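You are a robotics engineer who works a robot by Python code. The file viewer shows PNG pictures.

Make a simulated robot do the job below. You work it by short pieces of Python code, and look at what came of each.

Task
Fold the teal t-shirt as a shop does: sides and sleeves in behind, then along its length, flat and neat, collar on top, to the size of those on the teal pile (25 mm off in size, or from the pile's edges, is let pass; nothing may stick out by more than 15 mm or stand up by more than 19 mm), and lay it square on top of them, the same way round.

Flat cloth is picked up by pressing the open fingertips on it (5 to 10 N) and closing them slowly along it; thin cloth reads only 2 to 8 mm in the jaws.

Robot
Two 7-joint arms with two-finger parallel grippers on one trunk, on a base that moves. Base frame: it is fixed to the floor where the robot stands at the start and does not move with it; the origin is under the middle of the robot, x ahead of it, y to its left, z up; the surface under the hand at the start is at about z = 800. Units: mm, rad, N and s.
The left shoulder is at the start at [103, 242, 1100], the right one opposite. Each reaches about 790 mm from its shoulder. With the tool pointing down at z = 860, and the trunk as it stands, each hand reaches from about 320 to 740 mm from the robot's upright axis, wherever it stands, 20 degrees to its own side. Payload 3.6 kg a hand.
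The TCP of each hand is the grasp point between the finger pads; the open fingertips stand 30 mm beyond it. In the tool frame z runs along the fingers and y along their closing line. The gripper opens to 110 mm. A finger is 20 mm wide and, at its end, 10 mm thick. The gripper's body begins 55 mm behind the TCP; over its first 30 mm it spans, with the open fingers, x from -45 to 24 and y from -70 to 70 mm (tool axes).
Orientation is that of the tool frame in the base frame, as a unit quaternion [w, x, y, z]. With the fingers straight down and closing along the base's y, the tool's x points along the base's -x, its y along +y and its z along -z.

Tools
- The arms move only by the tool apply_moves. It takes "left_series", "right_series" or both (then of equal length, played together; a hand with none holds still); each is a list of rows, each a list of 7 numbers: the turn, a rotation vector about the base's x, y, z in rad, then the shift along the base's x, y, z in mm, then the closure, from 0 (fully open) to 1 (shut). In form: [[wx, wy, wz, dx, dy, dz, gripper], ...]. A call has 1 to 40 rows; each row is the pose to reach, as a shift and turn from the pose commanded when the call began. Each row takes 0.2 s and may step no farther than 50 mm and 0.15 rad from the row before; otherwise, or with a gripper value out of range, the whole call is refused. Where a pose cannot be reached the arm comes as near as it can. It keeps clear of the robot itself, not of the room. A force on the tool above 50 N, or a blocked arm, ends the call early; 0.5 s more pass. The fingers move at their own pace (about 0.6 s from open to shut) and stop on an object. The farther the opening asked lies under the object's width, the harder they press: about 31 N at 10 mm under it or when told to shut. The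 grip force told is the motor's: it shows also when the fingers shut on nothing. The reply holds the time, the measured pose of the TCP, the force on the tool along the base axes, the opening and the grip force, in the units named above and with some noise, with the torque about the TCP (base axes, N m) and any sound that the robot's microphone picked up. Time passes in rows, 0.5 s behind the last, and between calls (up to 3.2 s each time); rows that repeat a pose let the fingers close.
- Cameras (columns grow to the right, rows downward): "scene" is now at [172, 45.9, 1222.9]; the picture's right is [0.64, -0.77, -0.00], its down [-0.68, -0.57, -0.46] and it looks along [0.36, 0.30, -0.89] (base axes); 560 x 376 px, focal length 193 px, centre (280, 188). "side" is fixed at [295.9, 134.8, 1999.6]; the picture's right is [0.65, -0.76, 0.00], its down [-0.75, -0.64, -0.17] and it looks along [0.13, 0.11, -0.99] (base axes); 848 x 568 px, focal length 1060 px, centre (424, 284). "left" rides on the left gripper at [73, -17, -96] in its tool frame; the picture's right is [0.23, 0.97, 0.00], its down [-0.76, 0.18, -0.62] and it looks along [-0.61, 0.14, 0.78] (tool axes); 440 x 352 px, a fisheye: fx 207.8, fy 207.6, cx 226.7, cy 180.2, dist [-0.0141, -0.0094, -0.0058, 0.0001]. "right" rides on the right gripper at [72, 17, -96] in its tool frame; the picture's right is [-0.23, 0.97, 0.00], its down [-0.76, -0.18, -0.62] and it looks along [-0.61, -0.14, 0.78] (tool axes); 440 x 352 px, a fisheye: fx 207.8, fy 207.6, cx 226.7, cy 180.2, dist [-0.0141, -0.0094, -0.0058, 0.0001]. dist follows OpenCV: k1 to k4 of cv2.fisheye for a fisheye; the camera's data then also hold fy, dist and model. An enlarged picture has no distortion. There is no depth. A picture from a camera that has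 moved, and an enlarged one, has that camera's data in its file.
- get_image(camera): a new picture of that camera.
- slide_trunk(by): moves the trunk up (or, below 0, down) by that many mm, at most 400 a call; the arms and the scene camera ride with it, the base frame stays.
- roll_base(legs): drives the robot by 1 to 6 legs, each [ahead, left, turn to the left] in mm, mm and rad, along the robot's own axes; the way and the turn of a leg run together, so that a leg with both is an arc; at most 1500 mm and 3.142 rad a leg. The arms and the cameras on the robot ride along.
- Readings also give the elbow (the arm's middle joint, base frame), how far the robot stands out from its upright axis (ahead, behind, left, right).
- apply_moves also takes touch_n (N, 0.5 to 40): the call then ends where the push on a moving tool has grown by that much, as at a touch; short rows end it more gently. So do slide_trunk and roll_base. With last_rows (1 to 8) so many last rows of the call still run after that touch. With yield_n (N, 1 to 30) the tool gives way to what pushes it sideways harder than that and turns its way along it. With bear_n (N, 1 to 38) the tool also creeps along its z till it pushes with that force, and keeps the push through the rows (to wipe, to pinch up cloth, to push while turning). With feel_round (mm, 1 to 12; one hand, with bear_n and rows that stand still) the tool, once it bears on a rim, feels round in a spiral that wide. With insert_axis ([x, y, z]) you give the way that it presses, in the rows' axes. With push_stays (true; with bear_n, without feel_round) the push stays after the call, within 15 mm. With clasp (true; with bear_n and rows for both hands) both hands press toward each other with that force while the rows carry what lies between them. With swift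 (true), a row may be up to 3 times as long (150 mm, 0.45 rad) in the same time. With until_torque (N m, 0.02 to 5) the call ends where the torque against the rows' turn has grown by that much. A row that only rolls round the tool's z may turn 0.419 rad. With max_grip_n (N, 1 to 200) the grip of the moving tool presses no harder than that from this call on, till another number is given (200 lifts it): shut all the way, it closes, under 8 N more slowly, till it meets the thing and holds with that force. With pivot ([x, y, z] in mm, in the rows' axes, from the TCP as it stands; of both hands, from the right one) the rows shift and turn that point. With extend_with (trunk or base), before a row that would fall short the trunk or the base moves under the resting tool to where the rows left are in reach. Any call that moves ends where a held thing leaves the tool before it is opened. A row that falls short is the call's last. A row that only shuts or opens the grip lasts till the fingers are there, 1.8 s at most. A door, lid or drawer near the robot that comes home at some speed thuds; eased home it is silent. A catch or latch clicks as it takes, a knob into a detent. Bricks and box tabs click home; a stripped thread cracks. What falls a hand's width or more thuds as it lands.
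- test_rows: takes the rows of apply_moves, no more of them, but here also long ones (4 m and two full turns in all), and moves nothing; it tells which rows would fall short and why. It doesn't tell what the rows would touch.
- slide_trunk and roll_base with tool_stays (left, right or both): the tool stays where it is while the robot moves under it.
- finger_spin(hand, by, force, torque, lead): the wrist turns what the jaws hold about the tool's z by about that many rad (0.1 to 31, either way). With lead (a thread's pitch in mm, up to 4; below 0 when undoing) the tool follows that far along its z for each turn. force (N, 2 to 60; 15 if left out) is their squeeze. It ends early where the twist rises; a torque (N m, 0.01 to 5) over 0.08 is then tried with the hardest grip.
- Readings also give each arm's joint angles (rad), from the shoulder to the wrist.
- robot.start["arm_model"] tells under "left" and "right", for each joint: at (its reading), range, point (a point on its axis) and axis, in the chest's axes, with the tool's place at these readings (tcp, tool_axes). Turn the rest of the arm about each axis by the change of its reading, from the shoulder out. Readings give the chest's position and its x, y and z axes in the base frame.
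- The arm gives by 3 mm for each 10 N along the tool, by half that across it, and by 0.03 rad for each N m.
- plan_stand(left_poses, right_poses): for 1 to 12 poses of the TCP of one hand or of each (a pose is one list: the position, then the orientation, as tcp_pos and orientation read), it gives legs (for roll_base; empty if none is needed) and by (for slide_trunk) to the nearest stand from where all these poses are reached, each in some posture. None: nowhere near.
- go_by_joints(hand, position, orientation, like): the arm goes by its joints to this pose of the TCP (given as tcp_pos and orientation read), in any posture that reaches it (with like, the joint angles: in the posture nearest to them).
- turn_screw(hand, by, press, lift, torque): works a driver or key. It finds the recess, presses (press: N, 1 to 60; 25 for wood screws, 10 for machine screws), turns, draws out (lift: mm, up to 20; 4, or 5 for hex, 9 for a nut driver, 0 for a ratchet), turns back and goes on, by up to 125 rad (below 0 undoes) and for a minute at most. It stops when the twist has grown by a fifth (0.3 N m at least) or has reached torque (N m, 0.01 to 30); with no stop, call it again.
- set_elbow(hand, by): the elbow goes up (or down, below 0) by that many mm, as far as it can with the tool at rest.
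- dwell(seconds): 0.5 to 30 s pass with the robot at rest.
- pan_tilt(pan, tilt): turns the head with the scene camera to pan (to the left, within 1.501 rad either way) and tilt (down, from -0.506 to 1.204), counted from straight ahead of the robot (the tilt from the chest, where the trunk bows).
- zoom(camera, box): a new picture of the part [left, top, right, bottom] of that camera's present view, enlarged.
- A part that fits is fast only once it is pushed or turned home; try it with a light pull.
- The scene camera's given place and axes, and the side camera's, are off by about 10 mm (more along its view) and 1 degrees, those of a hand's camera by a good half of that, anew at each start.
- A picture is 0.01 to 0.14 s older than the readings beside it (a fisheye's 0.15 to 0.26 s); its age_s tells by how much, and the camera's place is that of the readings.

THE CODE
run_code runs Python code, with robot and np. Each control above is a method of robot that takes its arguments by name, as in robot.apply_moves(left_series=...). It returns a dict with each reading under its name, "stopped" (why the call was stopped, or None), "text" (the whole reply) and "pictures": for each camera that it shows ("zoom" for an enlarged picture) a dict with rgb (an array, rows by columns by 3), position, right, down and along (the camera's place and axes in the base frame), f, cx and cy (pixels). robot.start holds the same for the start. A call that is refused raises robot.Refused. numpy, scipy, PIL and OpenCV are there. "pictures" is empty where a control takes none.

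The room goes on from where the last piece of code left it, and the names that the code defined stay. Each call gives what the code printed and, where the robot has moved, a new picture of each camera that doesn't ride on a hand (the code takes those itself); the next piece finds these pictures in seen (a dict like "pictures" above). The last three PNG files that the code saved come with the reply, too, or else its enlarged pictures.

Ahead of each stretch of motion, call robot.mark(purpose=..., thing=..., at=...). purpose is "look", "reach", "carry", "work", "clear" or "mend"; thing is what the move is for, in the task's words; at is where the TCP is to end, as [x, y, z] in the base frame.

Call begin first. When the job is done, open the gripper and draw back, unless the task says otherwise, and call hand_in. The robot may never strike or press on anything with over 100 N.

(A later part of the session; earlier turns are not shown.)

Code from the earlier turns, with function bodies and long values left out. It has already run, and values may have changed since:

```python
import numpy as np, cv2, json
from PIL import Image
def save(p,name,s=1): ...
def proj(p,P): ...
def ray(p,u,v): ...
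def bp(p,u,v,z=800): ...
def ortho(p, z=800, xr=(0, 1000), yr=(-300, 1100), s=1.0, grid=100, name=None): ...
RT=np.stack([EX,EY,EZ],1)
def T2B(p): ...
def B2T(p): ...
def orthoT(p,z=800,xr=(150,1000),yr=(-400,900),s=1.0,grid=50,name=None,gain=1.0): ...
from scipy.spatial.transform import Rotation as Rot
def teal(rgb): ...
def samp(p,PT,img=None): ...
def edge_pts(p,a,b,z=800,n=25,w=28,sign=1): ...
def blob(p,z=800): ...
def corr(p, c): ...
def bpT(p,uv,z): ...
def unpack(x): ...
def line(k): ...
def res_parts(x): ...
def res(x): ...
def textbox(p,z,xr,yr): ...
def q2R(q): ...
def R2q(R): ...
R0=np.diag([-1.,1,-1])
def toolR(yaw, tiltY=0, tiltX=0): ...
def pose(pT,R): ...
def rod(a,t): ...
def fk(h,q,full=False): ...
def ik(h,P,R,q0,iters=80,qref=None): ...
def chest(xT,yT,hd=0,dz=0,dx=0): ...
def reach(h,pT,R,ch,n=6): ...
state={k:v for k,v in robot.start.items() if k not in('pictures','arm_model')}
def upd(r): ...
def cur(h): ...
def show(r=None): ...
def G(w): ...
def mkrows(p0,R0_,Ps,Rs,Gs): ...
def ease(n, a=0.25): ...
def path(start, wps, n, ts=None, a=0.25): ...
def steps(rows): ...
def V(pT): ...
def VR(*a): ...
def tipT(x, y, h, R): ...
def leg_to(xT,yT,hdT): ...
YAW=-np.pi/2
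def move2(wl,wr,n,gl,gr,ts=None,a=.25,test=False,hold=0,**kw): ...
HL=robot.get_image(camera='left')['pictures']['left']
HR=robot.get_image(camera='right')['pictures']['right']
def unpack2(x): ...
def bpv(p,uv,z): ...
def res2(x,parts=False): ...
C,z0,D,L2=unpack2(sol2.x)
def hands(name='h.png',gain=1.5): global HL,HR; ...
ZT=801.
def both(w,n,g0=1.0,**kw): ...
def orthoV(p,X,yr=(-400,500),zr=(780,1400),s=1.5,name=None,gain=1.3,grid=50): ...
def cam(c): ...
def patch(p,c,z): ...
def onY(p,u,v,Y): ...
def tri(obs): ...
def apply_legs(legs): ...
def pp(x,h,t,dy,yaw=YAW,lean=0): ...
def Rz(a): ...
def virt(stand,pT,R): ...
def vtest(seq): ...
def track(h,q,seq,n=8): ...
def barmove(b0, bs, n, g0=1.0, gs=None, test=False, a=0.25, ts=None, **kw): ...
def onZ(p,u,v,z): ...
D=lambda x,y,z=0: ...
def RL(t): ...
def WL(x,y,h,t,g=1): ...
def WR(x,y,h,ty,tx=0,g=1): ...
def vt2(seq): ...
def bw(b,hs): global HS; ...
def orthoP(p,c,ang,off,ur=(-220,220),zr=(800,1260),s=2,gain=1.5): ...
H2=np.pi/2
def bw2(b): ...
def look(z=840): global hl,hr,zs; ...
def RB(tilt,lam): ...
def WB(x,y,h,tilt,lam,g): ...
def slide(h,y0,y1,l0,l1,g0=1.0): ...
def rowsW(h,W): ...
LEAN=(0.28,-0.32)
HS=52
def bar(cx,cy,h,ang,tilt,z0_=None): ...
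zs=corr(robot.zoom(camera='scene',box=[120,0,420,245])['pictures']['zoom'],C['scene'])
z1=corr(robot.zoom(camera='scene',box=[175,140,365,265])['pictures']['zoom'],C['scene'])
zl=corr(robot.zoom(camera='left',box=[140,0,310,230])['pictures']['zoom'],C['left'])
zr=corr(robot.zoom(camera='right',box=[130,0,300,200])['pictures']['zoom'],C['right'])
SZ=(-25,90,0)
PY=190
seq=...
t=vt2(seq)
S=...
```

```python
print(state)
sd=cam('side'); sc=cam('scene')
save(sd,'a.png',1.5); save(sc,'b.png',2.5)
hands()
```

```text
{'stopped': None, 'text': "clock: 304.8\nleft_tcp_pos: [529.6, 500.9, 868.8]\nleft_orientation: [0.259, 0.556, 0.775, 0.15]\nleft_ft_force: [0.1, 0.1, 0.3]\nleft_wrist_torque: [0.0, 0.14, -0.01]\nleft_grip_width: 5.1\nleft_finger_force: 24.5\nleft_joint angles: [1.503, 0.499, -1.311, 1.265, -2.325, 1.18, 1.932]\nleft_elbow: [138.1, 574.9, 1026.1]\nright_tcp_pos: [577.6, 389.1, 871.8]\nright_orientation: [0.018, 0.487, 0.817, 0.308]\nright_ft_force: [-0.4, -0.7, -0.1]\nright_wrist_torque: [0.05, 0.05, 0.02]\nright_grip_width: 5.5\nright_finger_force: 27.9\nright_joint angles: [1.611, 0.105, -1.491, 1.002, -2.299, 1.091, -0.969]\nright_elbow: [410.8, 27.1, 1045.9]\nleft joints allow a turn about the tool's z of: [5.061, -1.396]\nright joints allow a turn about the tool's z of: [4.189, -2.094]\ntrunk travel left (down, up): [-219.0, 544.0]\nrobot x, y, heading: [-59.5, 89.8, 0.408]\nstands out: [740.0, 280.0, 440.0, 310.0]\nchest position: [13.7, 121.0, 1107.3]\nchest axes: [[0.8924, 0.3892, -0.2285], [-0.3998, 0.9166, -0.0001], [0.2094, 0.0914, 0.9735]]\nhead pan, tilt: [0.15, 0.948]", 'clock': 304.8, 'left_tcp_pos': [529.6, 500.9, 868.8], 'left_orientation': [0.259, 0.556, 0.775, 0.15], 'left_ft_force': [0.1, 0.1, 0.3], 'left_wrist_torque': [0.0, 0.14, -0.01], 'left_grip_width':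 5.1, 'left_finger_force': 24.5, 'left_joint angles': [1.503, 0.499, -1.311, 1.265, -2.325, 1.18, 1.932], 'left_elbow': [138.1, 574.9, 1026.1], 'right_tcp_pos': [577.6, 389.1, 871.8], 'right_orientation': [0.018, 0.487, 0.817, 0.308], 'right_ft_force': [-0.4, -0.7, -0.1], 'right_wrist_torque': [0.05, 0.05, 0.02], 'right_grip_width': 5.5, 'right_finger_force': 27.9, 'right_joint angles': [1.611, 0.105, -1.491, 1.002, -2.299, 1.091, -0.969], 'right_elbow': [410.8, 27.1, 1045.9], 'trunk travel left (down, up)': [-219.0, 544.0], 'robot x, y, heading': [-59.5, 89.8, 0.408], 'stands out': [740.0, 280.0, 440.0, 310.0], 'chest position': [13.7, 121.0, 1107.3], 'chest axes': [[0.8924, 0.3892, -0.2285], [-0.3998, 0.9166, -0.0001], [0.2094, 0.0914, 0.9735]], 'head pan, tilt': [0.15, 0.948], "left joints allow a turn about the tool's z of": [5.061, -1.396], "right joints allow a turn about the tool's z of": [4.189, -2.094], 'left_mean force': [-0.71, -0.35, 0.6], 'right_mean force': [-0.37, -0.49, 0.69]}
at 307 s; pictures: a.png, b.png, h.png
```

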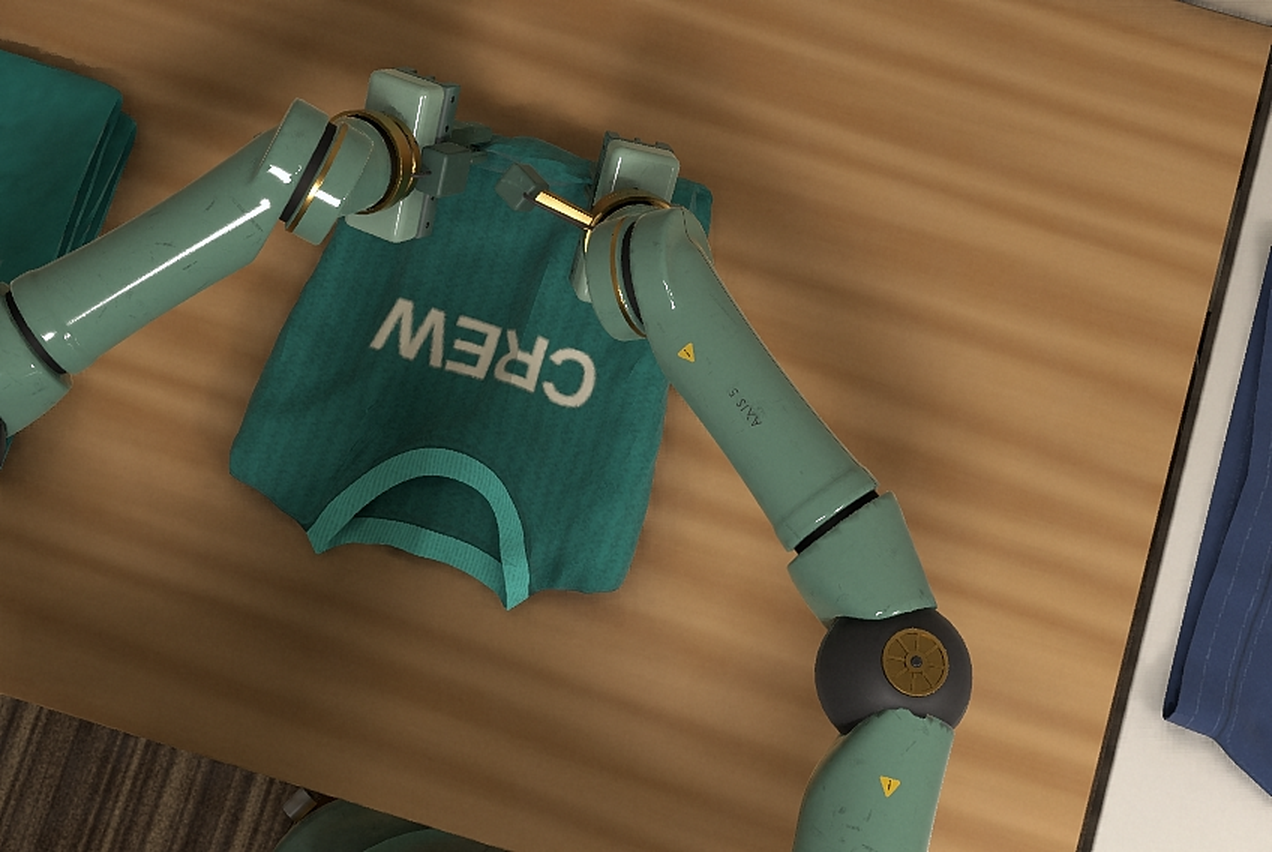

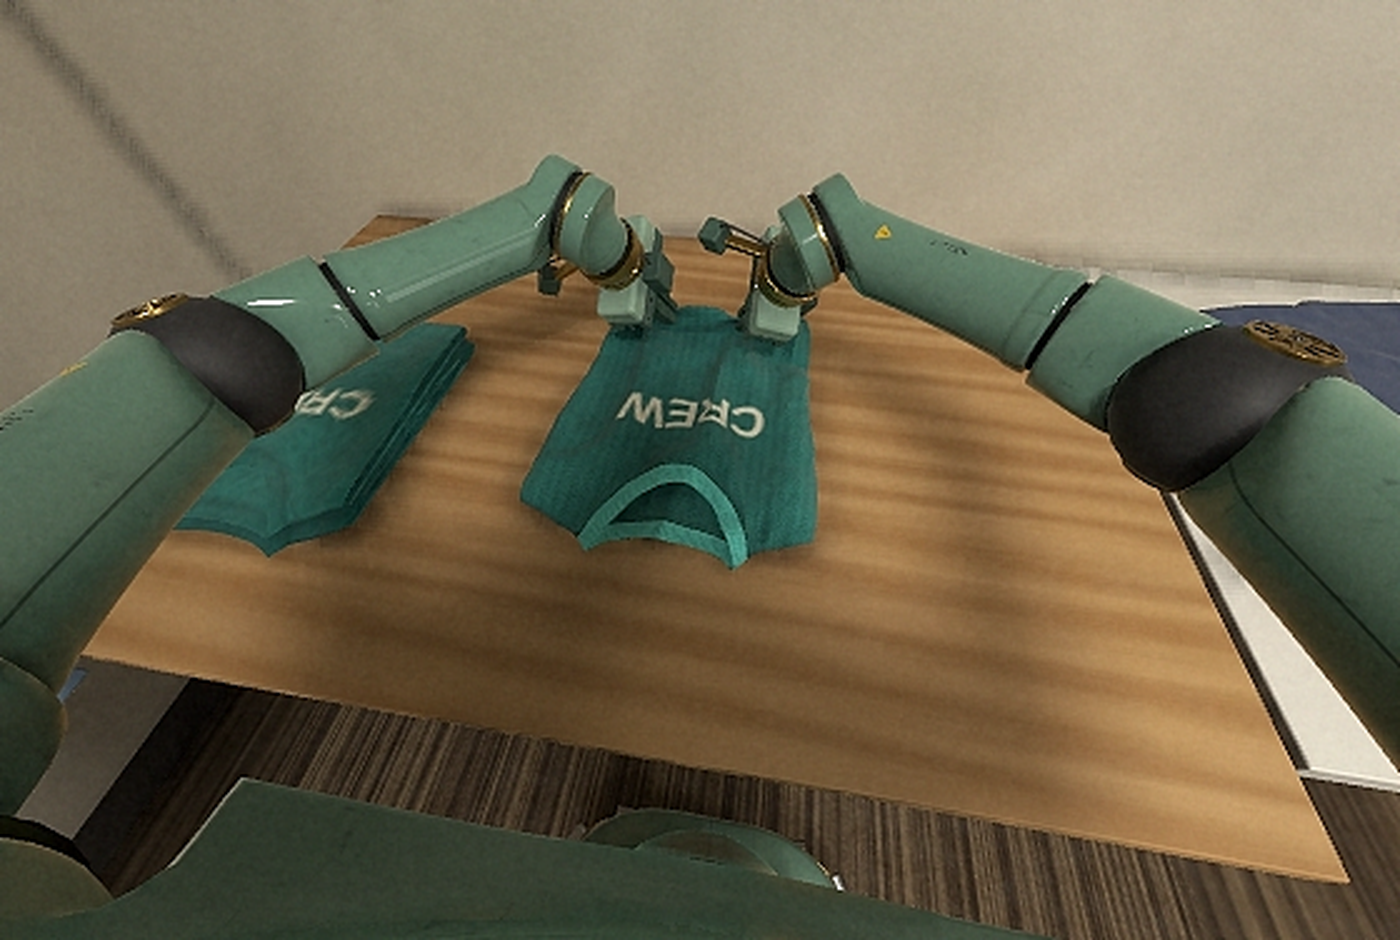

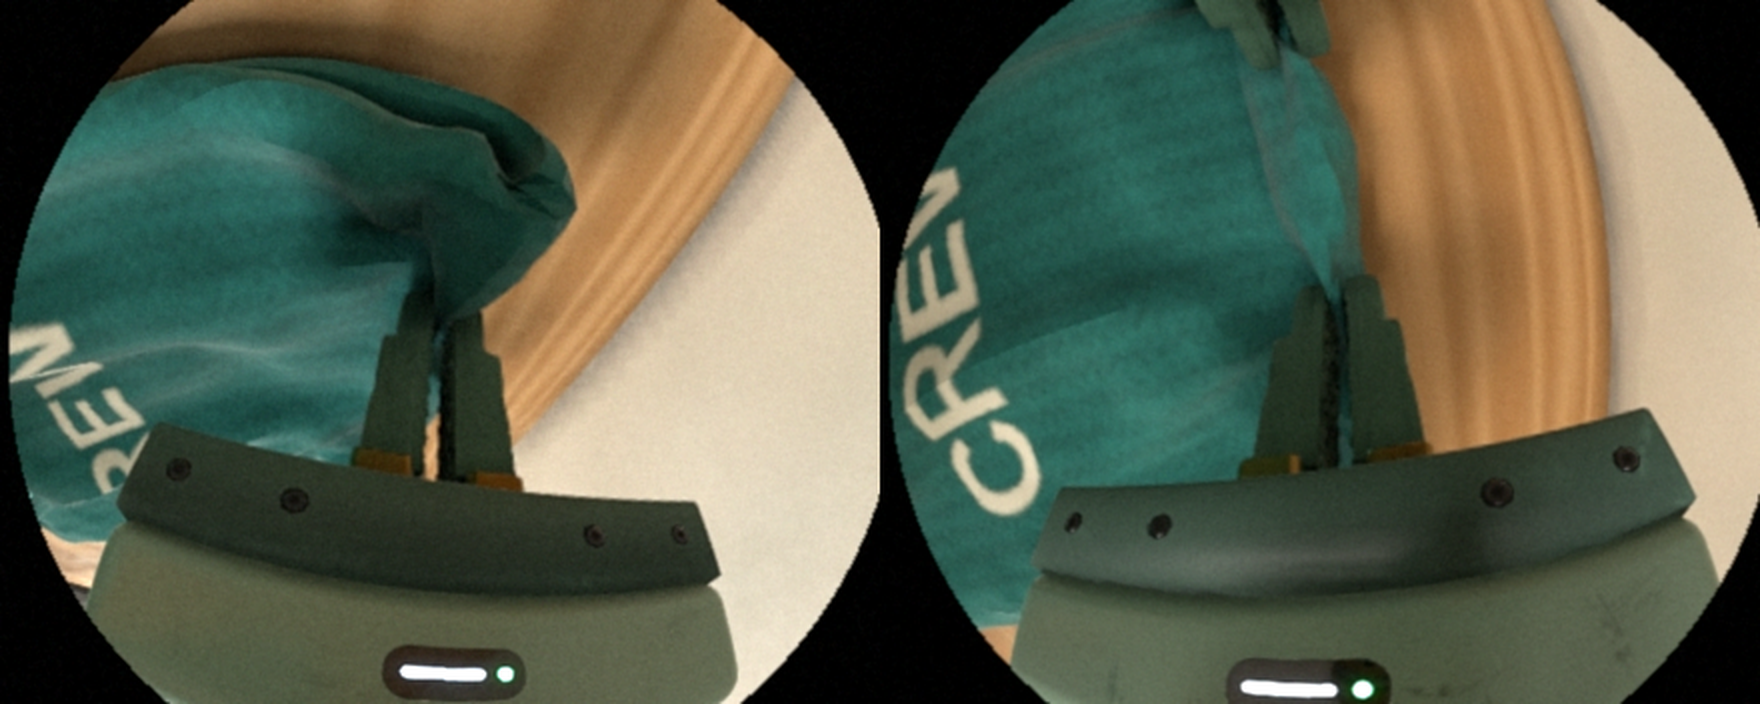

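```python
def W(x,y,h,yaw,ty=0,tx=0,g=1): R=toolR(yaw,ty,tx); return (tipT(x,y,h,R),R,g)
def tt(seq):
    t=vt2(seq); print(t[:600]); print('--')
st=(0,100,0)
for X,ti in((725,-0.9),(745,-0.9),(765,-0.9),(745,-1.1),(725,-0.6)):
    print(X,ti); tt([(st,W(500,420,250,YAW,-0.7),W(500,-215,250,YAW,-0.7)),(st,W(X,420,25,YAW,ti),W(X,-215,25,YAW,ti))])
for X,h,ti in((330,520,-0.9),(330,300,-0.9),(330,300,-0.4),(290,300,-0.4),(360,300,-0.6)):
    print(X,h,ti); tt([(st,W(500,420,350,YAW,-0.7),W(500,-215,350,YAW,-0.7)),(st,W(X,420,h,YAW,ti),W(X,-215,h,YAW,ti))])
orthoT(sd,820,(300,800),(-50,450),2,25,'o.png',1.4);
```

```text
725 -0.9
every row is in reach
--
745 -0.9
every row is in reach
--
765 -0.9
every row is in reach
--
745 -1.1
left hand would fall short: row 2 (row 2: joint 5 at its end (1 is at the shoulder); short by 107.0 mm and 0.14 rad; another posture of the arm reaches the last pose; with extend_with the robot looks for a place from which the rows are in reach)
right hand would fall short: row 2 (row 2: joint 5 at its end (1 is at the shoulder); short by 112.0 mm and 0.14 rad; another posture of the arm reaches the last pose; with extend_with the robot looks for a place from which the rows are in reach)
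--
725 -0.6
every row is in reach
--
330 520 -0.9
every row is in reach
--
330 300 -0.9
left hand would fall short: row 2 (row 2: joint 4 at its end (1 is at the shoulder); short by 82.0 mm and 0.087 rad; the last pose is in reach with the trunk moved by -100.0 mm; with extend_with the robot looks for a place from which the rows are in reach)
right hand would fall short: row 2 (row 2: joint 4 at its end (1 is at the shoulder); short by 85.0 mm and 0.105 rad; the last pose is in reach with the trunk moved by -100.0 mm; with extend_with the robot looks for a place from which the rows are in reach)
--
330 300 -0.4
every row is in reach
--
290 300 -0.4
right hand would fall short: row 2 (row 2: joint 4 at its end (1 is at the shoulder); short by 7.0 mm and 0.0 rad; the last pose is in reach with the trunk moved by -50.0 mm; with extend_with the robot looks for a place from which the rows are in reach)
--
360 300 -0.6
right hand would fall short: row 2 (row 2: joint 4 at its end (1 is at the shoulder); short by 6.0 mm and 0.0 rad; the last pose is in reach with the trunk moved by -50.0 mm; with extend_with the robot looks for a place from which the rows are in reach)
--
at 307 s; pictures: scene, side, o.png
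```

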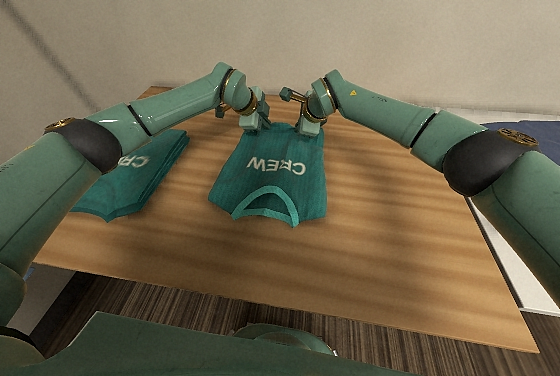

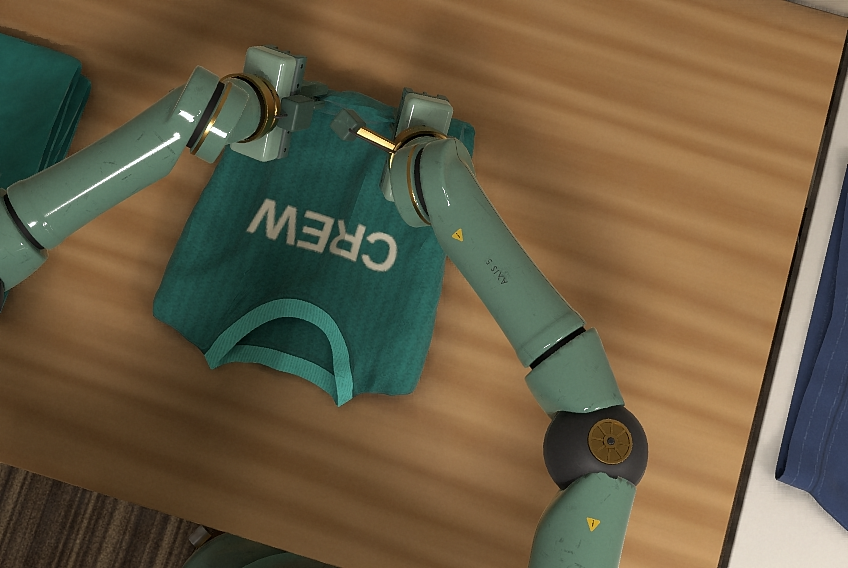

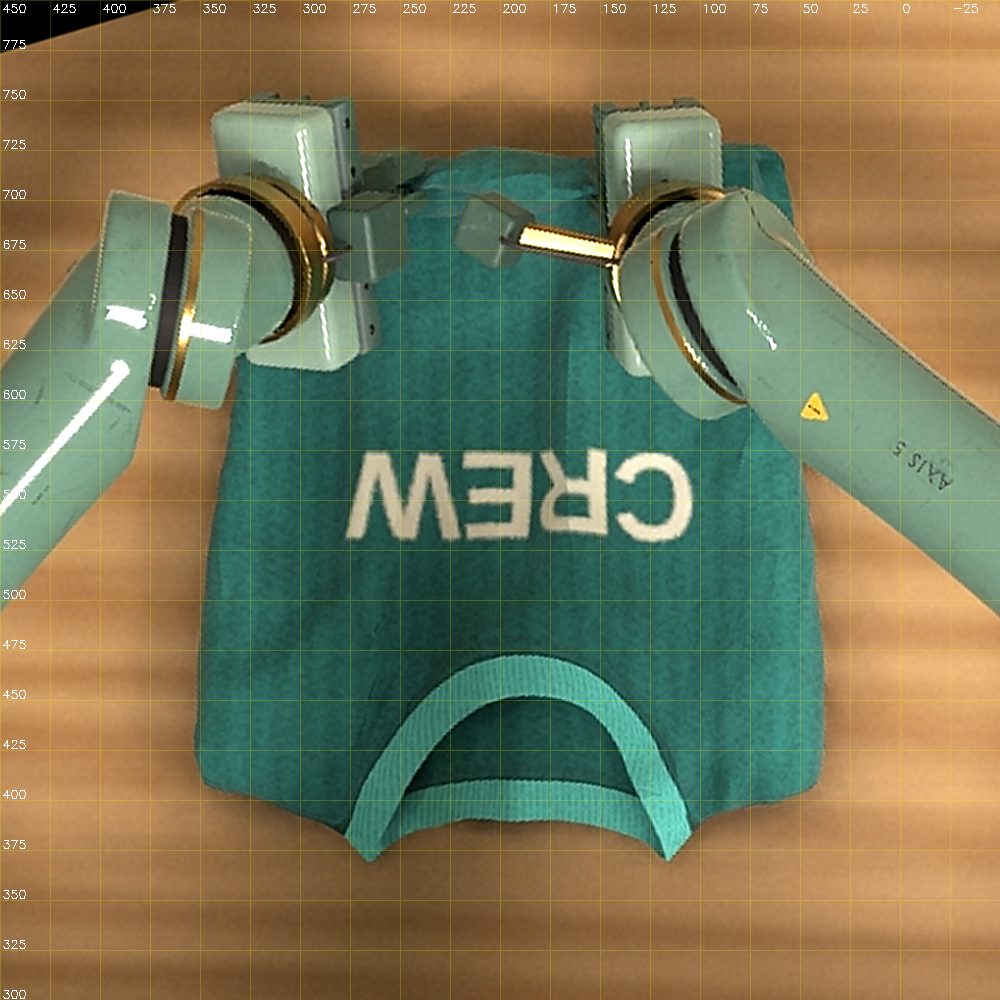

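```python
l0,r0=bar(700,190,45,np.pi/2,-0.55)
def up(w,dx,dy,dz,g): return (w[0]+np.array([dx,dy,dz]),w[1],g)
wl=[up(l0,-3,2,10,G(30)),up(l0,-20,15,60,G(45)),W(560,300,190,-0.8,-0.2,0,G(56)),W(450,300,190,0,0,0,G(56))]
wr=[up(r0,-3,-2,10,G(30)),up(r0,-20,-15,60,G(45)),W(520,95,130,-2.4,-0.2,0,G(50)),W(388,118,60,-np.pi,0,0,G(50))]
ser=move2(wl,wr,26,1,1,ts=[0,.14,.3,.65,1],a=.2,test=True)
```

```text
left max step (np.float64(22.1), np.float64(0.119))
right max step (np.float64(23.9), np.float64(0.128))
left hand would fall short: row 26 (row 26: joint 5, 6, 7 at its end (1 is at the shoulder); short by 5.0 mm and 0.035 rad; another posture of the arm reaches the last pose; with extend_with the robot looks for a place from which the rows are in reach)
at 307 s; pictures: scene, side
```

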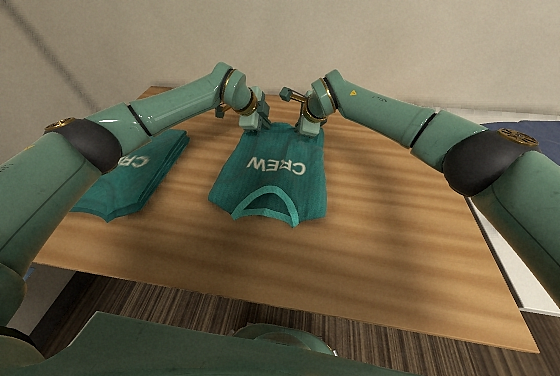

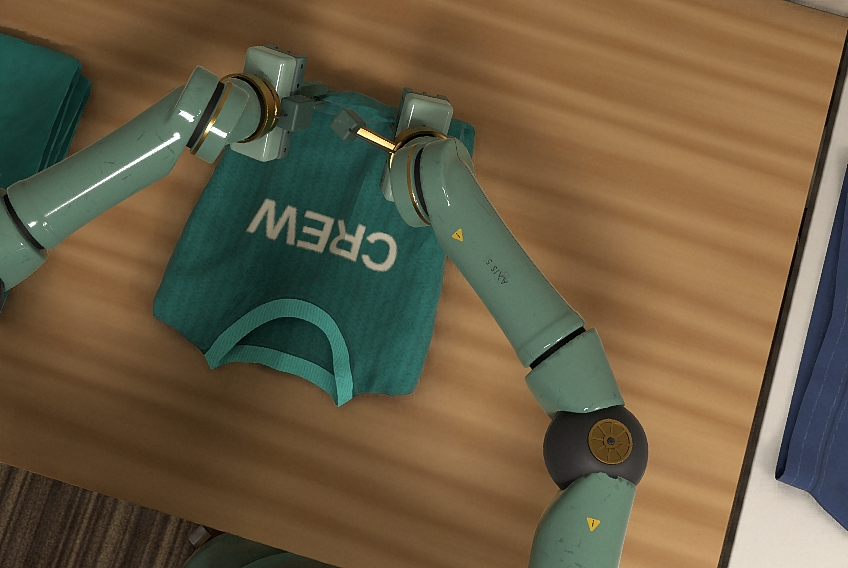

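```python
wl=[up(l0,-3,2,10,G(30)),up(l0,-20,15,60,G(45)),W(570,320,160,-2.2,-0.2,0,G(56)),W(450,340,170,-np.pi+0.2,0,0,G(56))]
ser=move2(wl,wr,26,1,1,ts=[0,.14,.3,.65,1],a=.2,test=True)
t=robot.test_rows(**ser)['text']
if 'every row' in t:
    robot.mark(purpose='mend',thing='teal t-shirt: let go of the fold and reach for its collar tip to open it again',at=T2B(wr[-1][0]).tolist())
    r=robot.apply_moves(**ser); show(r); hands()
    hr=corr(HR,C['right']); orthoT(hr,815,(320,480),(20,220),4,25,'o.png',1.5)
```

```text
left max step (np.float64(18.6), np.float64(0.098))
right max step (np.float64(23.9), np.float64(0.128))
every row is in reach
stopped: None
left T [ 449.8  340.8 1000.8] z-axis [-0.   -0.01 -1.  ] y-axis [ 0.2  -0.98  0.01] F(T) [0.1 0.1 0.2] w 54.2 gf 0.0 q [2.11, 0.91, -1.66, 1.96, -2.0, 2.01, 0.59]
right T [387.9 118.5 890.8] z-axis [-0.  0. -1.] y-axis [-0. -1. -0.] F(T) [ 0.2 -0.1 -0.2] w 48.4 gf 0.1 q [1.58, 0.2, -1.42, 1.89, -2.49, 2.16, 0.92]
base [-59.6, 89.8, 0.408] chest [14.0, 121.4, 1105.9] t 313.1
at 313 s; pictures: scene, side, h.png, o.png
```

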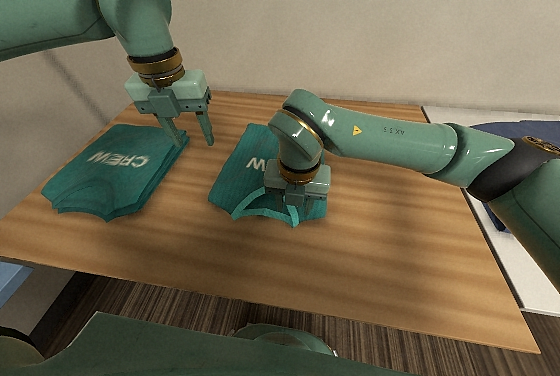

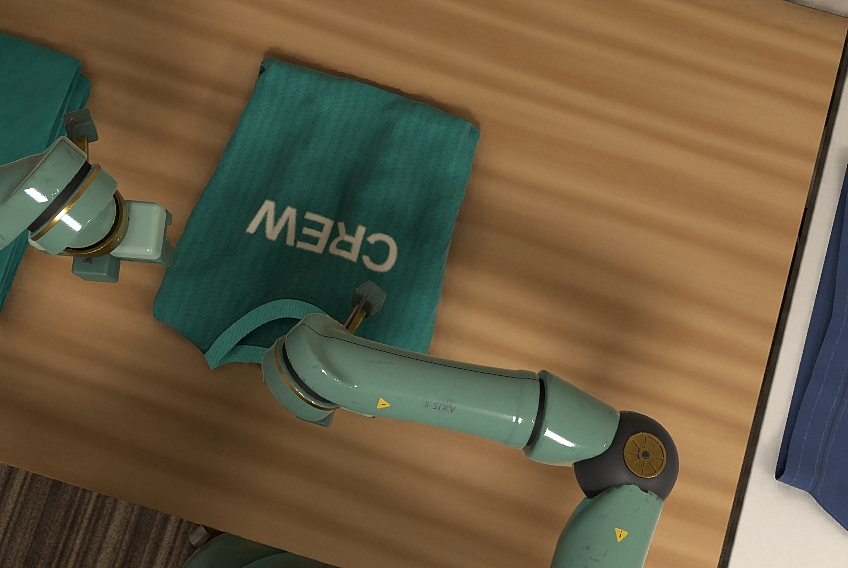

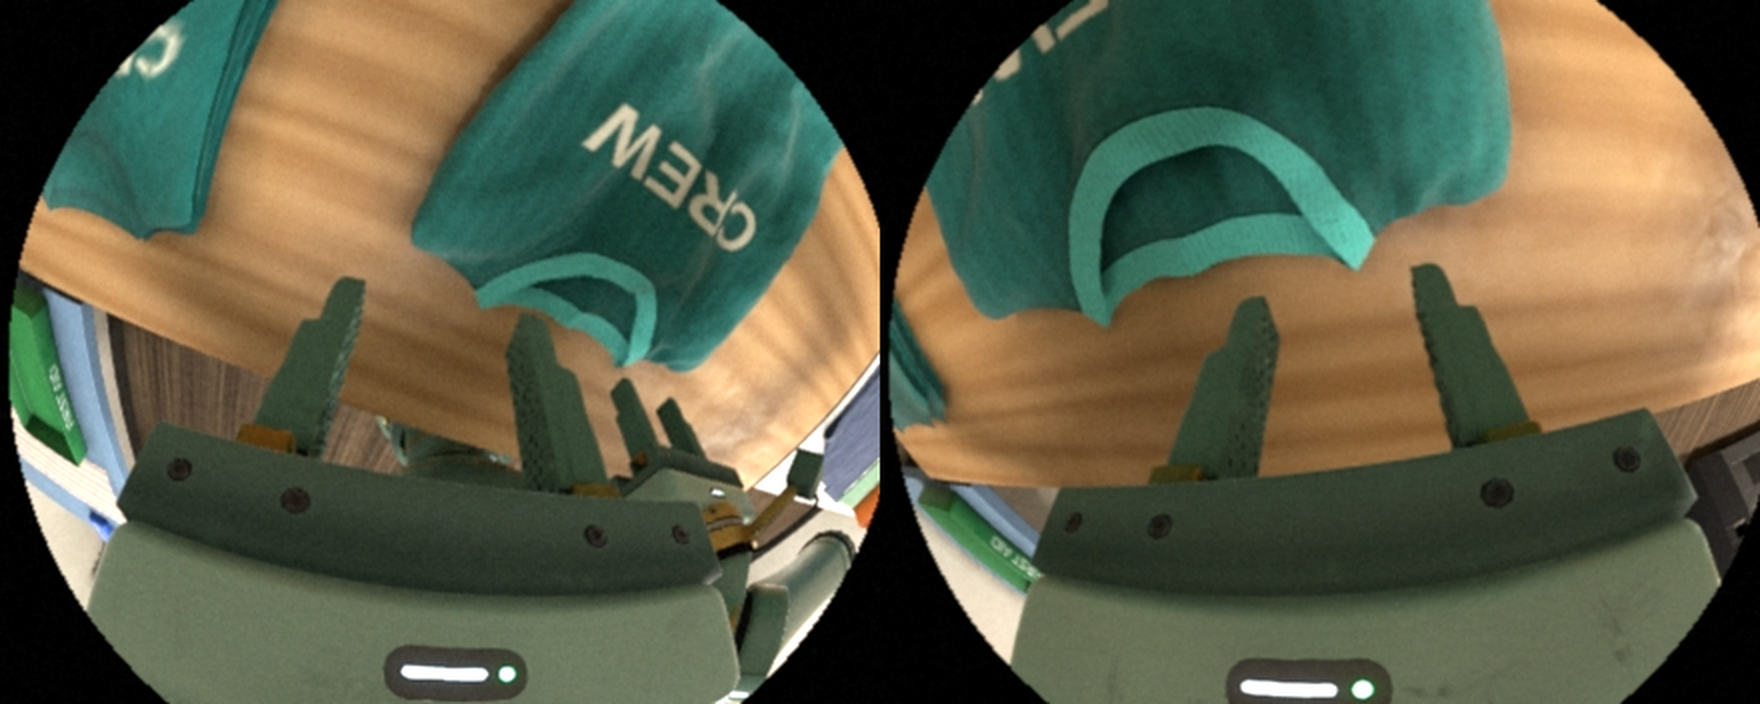

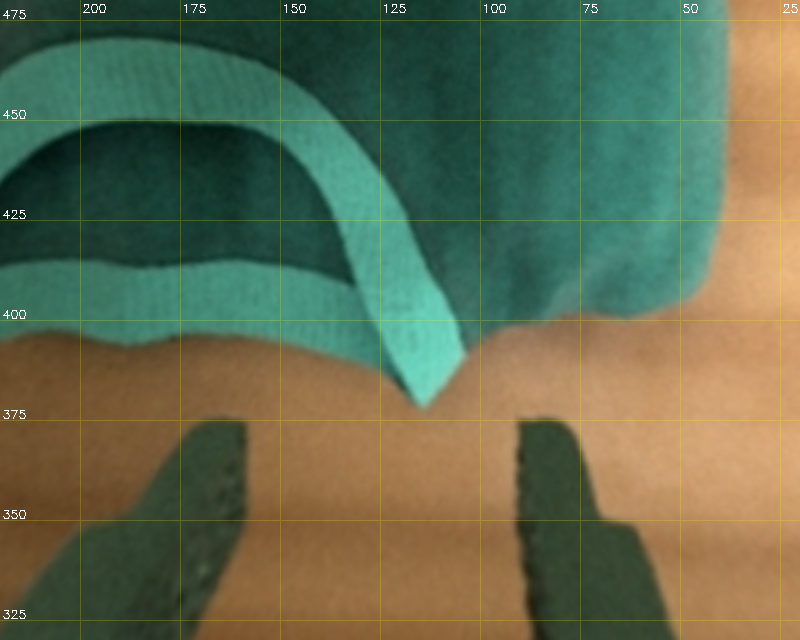

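```python
def pinch(hs,w0=56,force=8):
    seq=[w0,w0,w0]+[w for w in (62,56,50,44,38,32,25,18,10) if w<w0-2]+[0,0]
    rows=[[0,0,0,0,0,0,G(w)] for w in seq]
    r=robot.apply_moves(**{h+'_series':rows for h in hs},bear_n=force); show(r); return r
w=W(391,116,6,-np.pi,0,0,G(50))
robot.mark(purpose='reach',thing='collar tip of the teal t-shirt',at=T2B(w[0]).tolist())
r=move2(None,[w],5,0,G(50),a=.4)
r=pinch(['right'],50)
wr=[W(400,112,70,-np.pi+0.05,0,0),W(480,70,250,-2.6,-0.3),W(660,-50,410,-np.pi/2,-0.9)]
ser=move2(None,wr,22,1,1,test=True); hands()
```

```text
right max step (np.float64(15.0), np.float64(0.001))
stopped: None
left T [ 450.   340.5 1000.8] z-axis [-0.   -0.01 -1.  ] y-axis [ 0.2  -0.98  0.  ] F(T) [0.2 0.2 0.1] w 54.2 gf 0.1 q [2.11, 0.91, -1.66, 1.96, -2.0, 2.0, 0.59]
right T [391.4 115.4 837.5] z-axis [-0. -0. -1.] y-axis [ 0.01 -1.    0.  ] F(T) [ 0.3 -0.1 -0.1] w 48.4 gf 0.0 q [1.51, 0.22, -1.51, 1.86, -2.52, 2.03, 0.94]
base [-59.6, 89.8, 0.408] chest [14.0, 121.2, 1106.2] t 314.7
stopped: None
left T [ 449.6  340.3 1001.1] z-axis [-0.   -0.01 -1.  ] y-axis [ 0.2  -0.98  0.01] F(T) [0.1 0.1 0.3] w 54.2 gf 0.1 q [2.11, 0.91, -1.66, 1.96, -2.0, 2.0, 0.59]
right T [391.5 115.8 830.2] z-axis [ 0.01  0.   -1.  ] y-axis [ 0.01 -1.   -0.  ] F(T) [ 0.5 -1.4  8.6] w 3.1 gf 24.2 q [1.5, 0.22, -1.52, 1.86, -2.54, 2.01, 0.95]
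base [-59.5, 89.8, 0.408] chest [13.6, 120.7, 1106.2] t 327.9
right max step (np.float64(37.4), np.float64(0.115))
every row is in reach
at 328 s; pictures: scene, side, h.png
```

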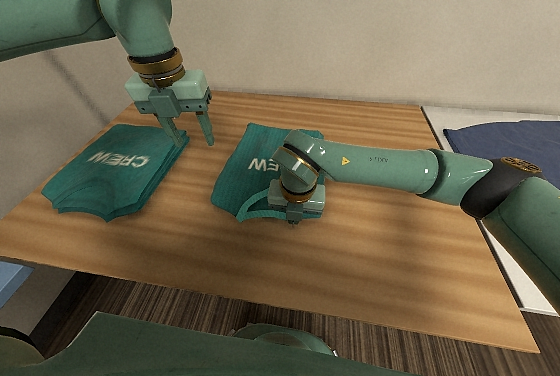

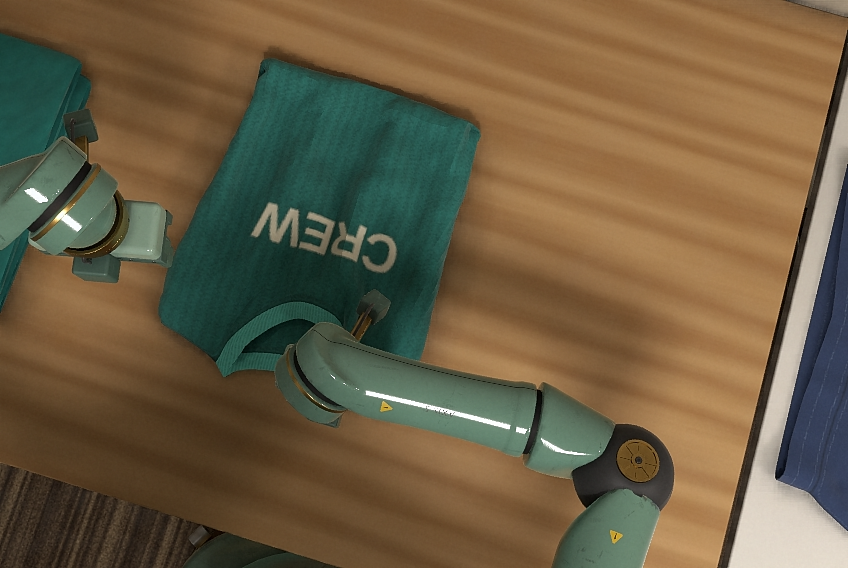

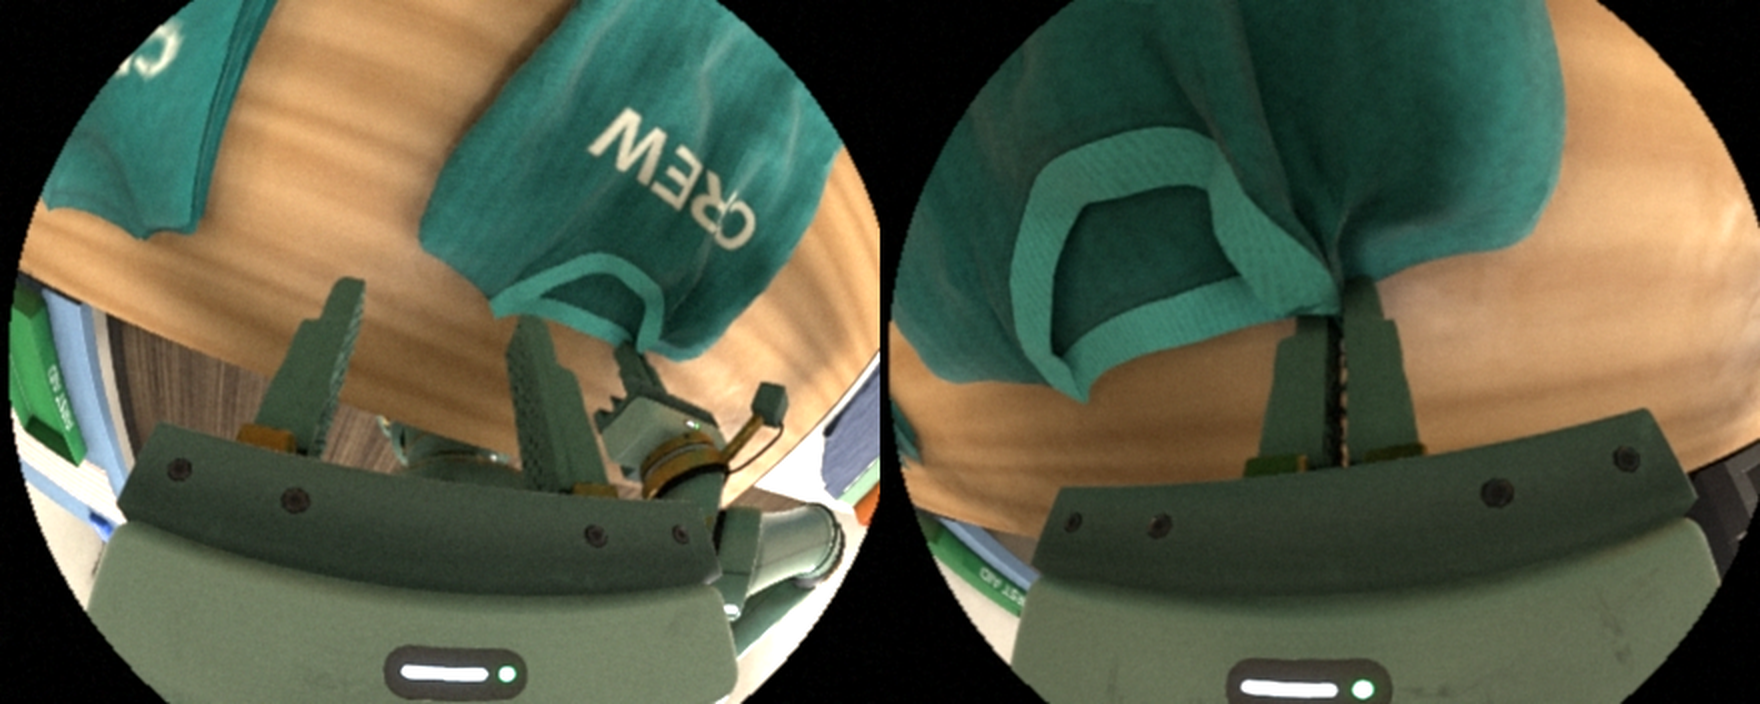

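```python
show()
wr=[W(400,112,70,-np.pi+0.05,0,0),W(480,70,250,-2.6,-0.3),W(660,-50,410,-np.pi/2,-0.9)]
ser=move2(None,wr,24,1,1,test=True)
robot.mark(purpose='mend',thing='teal t-shirt: open the flared fold by its collar tip',at=T2B(wr[-1][0]).tolist())
r=robot.apply_moves(**ser); show(r); hands()
sc=cam('scene'); save(np.clip(sc['rgb']*1.3,0,255),'b.png',2.5)
```

```text
left T [ 449.6  340.3 1001.1] z-axis [-0.   -0.01 -1.  ] y-axis [ 0.2  -0.98  0.01] F(T) [0.1 0.1 0.3] w 54.2 gf 0.1 q [2.11, 0.91, -1.66, 1.96, -2.0, 2.0, 0.59]
right T [391.5 115.8 830.2] z-axis [ 0.01  0.   -1.  ] y-axis [ 0.01 -1.   -0.  ] F(T) [ 0.5 -1.4  8.6] w 3.1 gf 24.2 q [1.5, 0.22, -1.52, 1.86, -2.54, 2.01, 0.95]
base [-59.5, 89.8, 0.408] chest [13.6, 120.7, 1106.2] t 327.9
right max step (np.float64(34.3), np.float64(0.105))
every row is in reach
stopped: None
left T [ 450.1  340.2 1000.8] z-axis [-0.   -0.01 -1.  ] y-axis [ 0.2  -0.98  0.  ] F(T) [-0.1  0.2  0.2] w 54.2 gf 0.1 q [2.11, 0.91, -1.66, 1.96, -2.0, 2.01, 0.59]
right T [ 636.9  -50.6 1226. ] z-axis [ 0.79 -0.01 -0.62] y-axis [ 0.62 -0.    0.79] F(T) [-0.4 -1.  -1.2] w 3.1 gf 24.3 q [2.38, 0.53, -1.62, 1.49, -2.33, 1.6, -1.04]
base [-59.5, 89.8, 0.408] chest [14.3, 121.0, 1105.8] t 336.6
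at 337 s; pictures: scene, side, h.png, b.png
```

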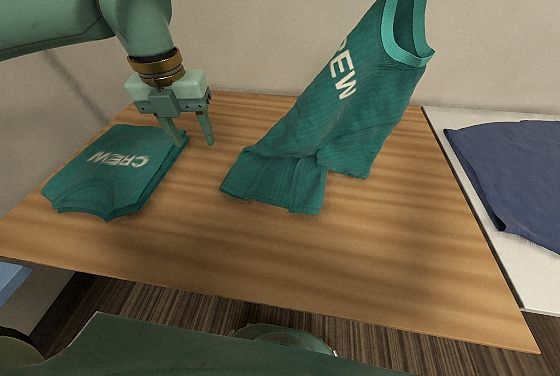

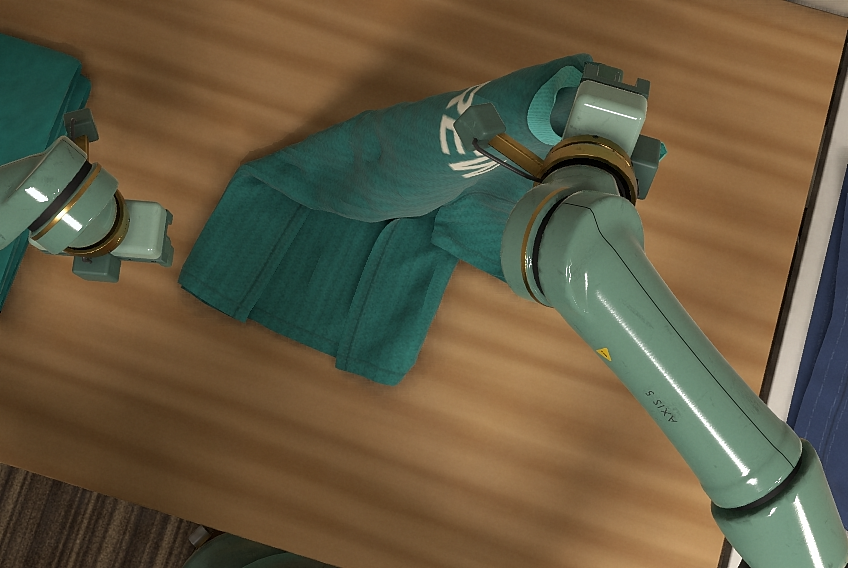

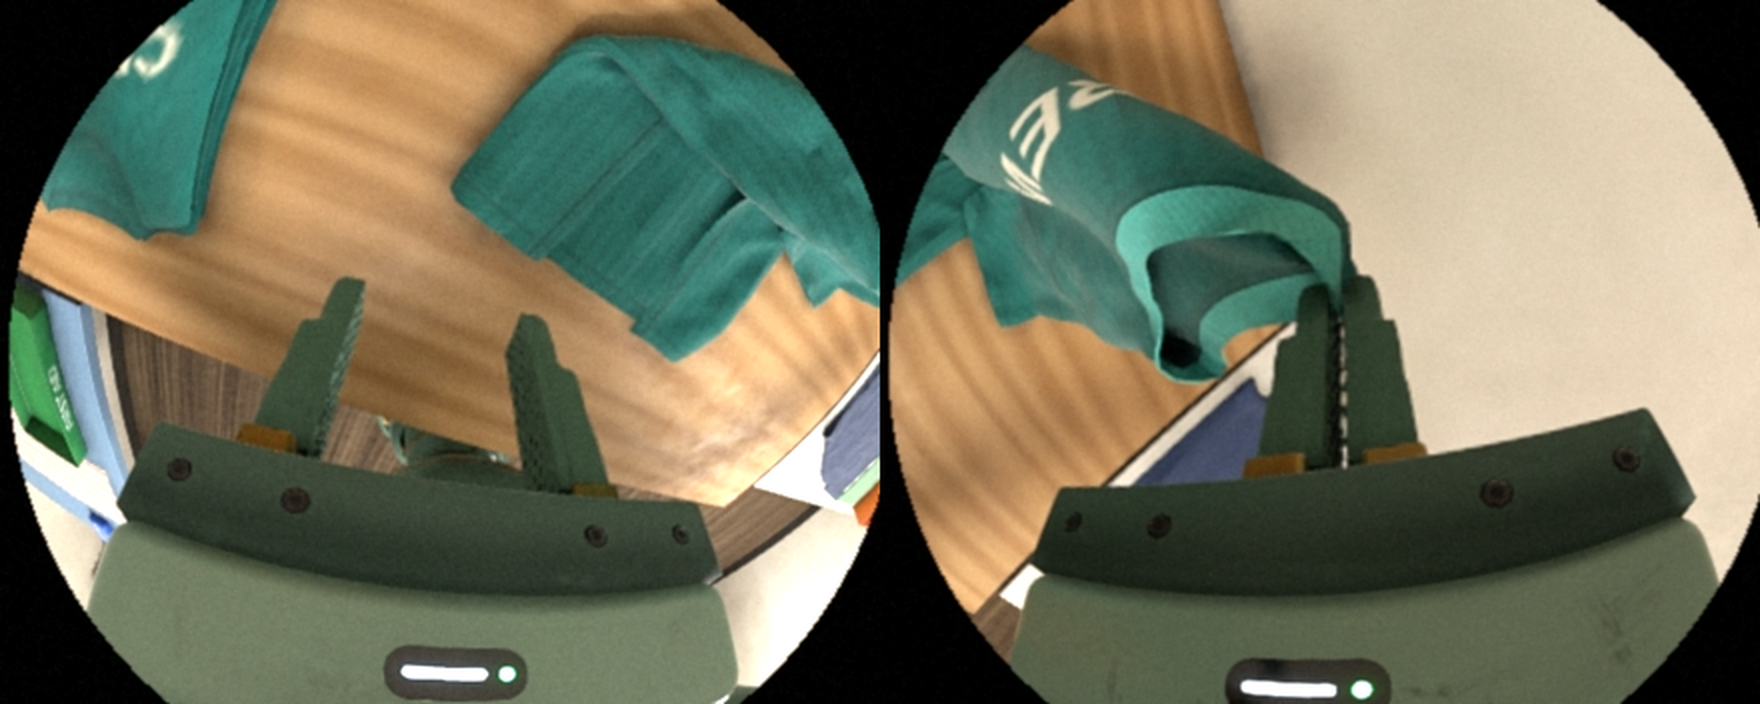

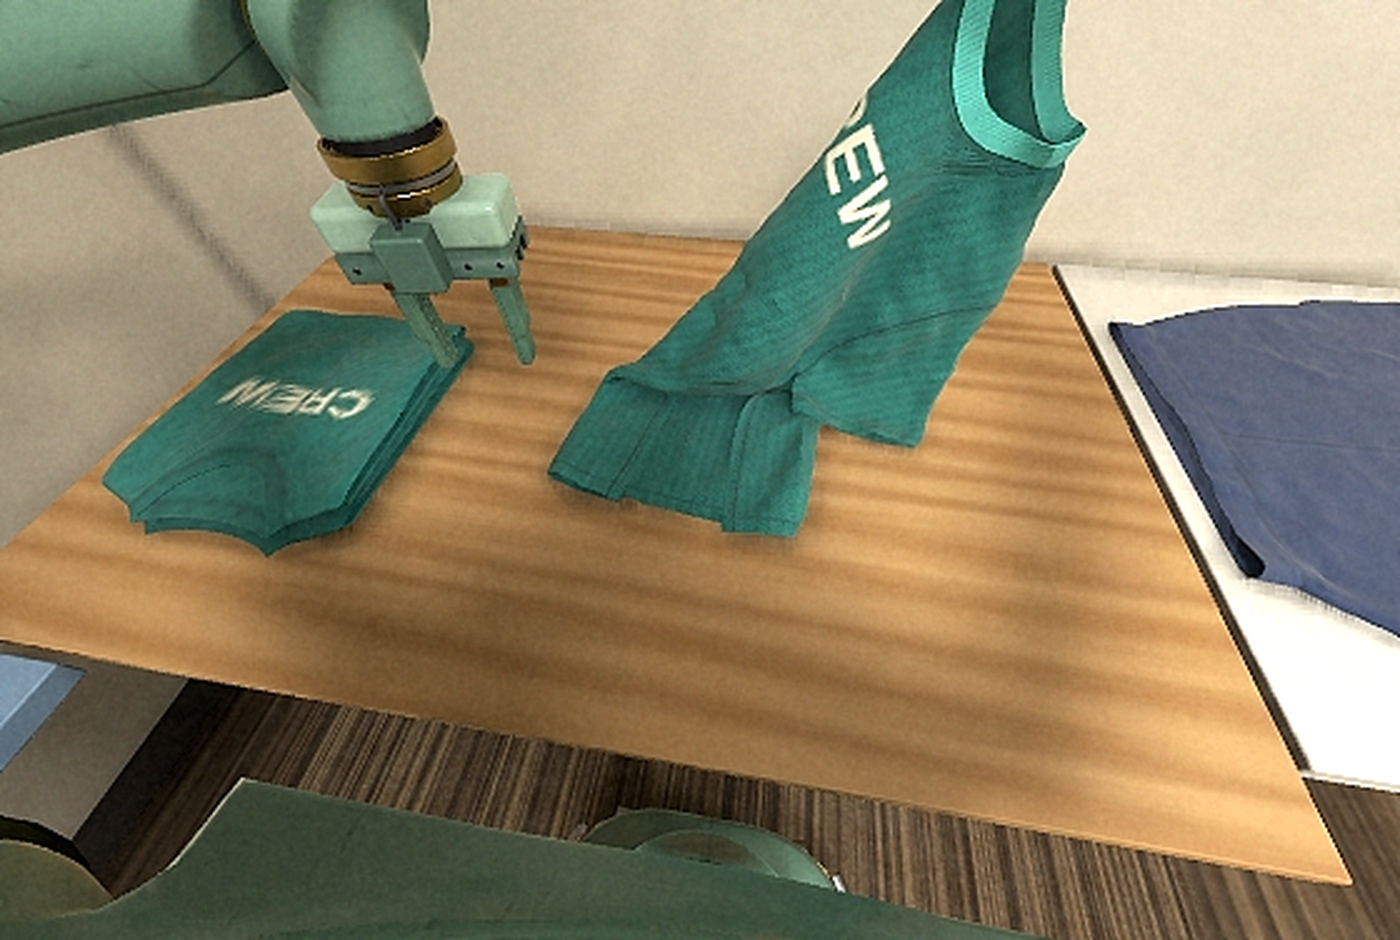

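```python
sd=cam('side'); hl=corr(HL,C['left'])
a=orthoT(sd,808,(350,850),(-200,400),1.4,50,None,1.5); b=orthoT(hl,808,(350,850),(-200,400),1.4,50,None,1.5)
Image.fromarray(np.hstack([a,b])).save('o.png')
wr=[W(720,40,425,-2.3,-0.8),W(755,140,420,-np.pi,-0.75)]
wl=[W(440,220,140,-np.pi+0.1,0,0,G(56)),W(440,80,70,-np.pi,0,0,G(56))]
ser=move2(wl,wr,18,G(56),1,test=True)
```

```text
left max step (np.float64(19.2), np.float64(0.016))
right max step (np.float64(16.7), np.float64(0.107))
right hand would fall short: row 11, 12, 13, 14, 15, 16, 17, 18 (row 11: the arm is stretched; short by 6.0 mm and 0.052 rad; no clear posture reaches the last pose from here; it does with the base 71.0 mm ahead and 71.0 to the left and the trunk moved by 150.0; with extend_with the robot looks for a place from which the rows are in reach)
at 338 s; pictures: scene, side, o.png
```

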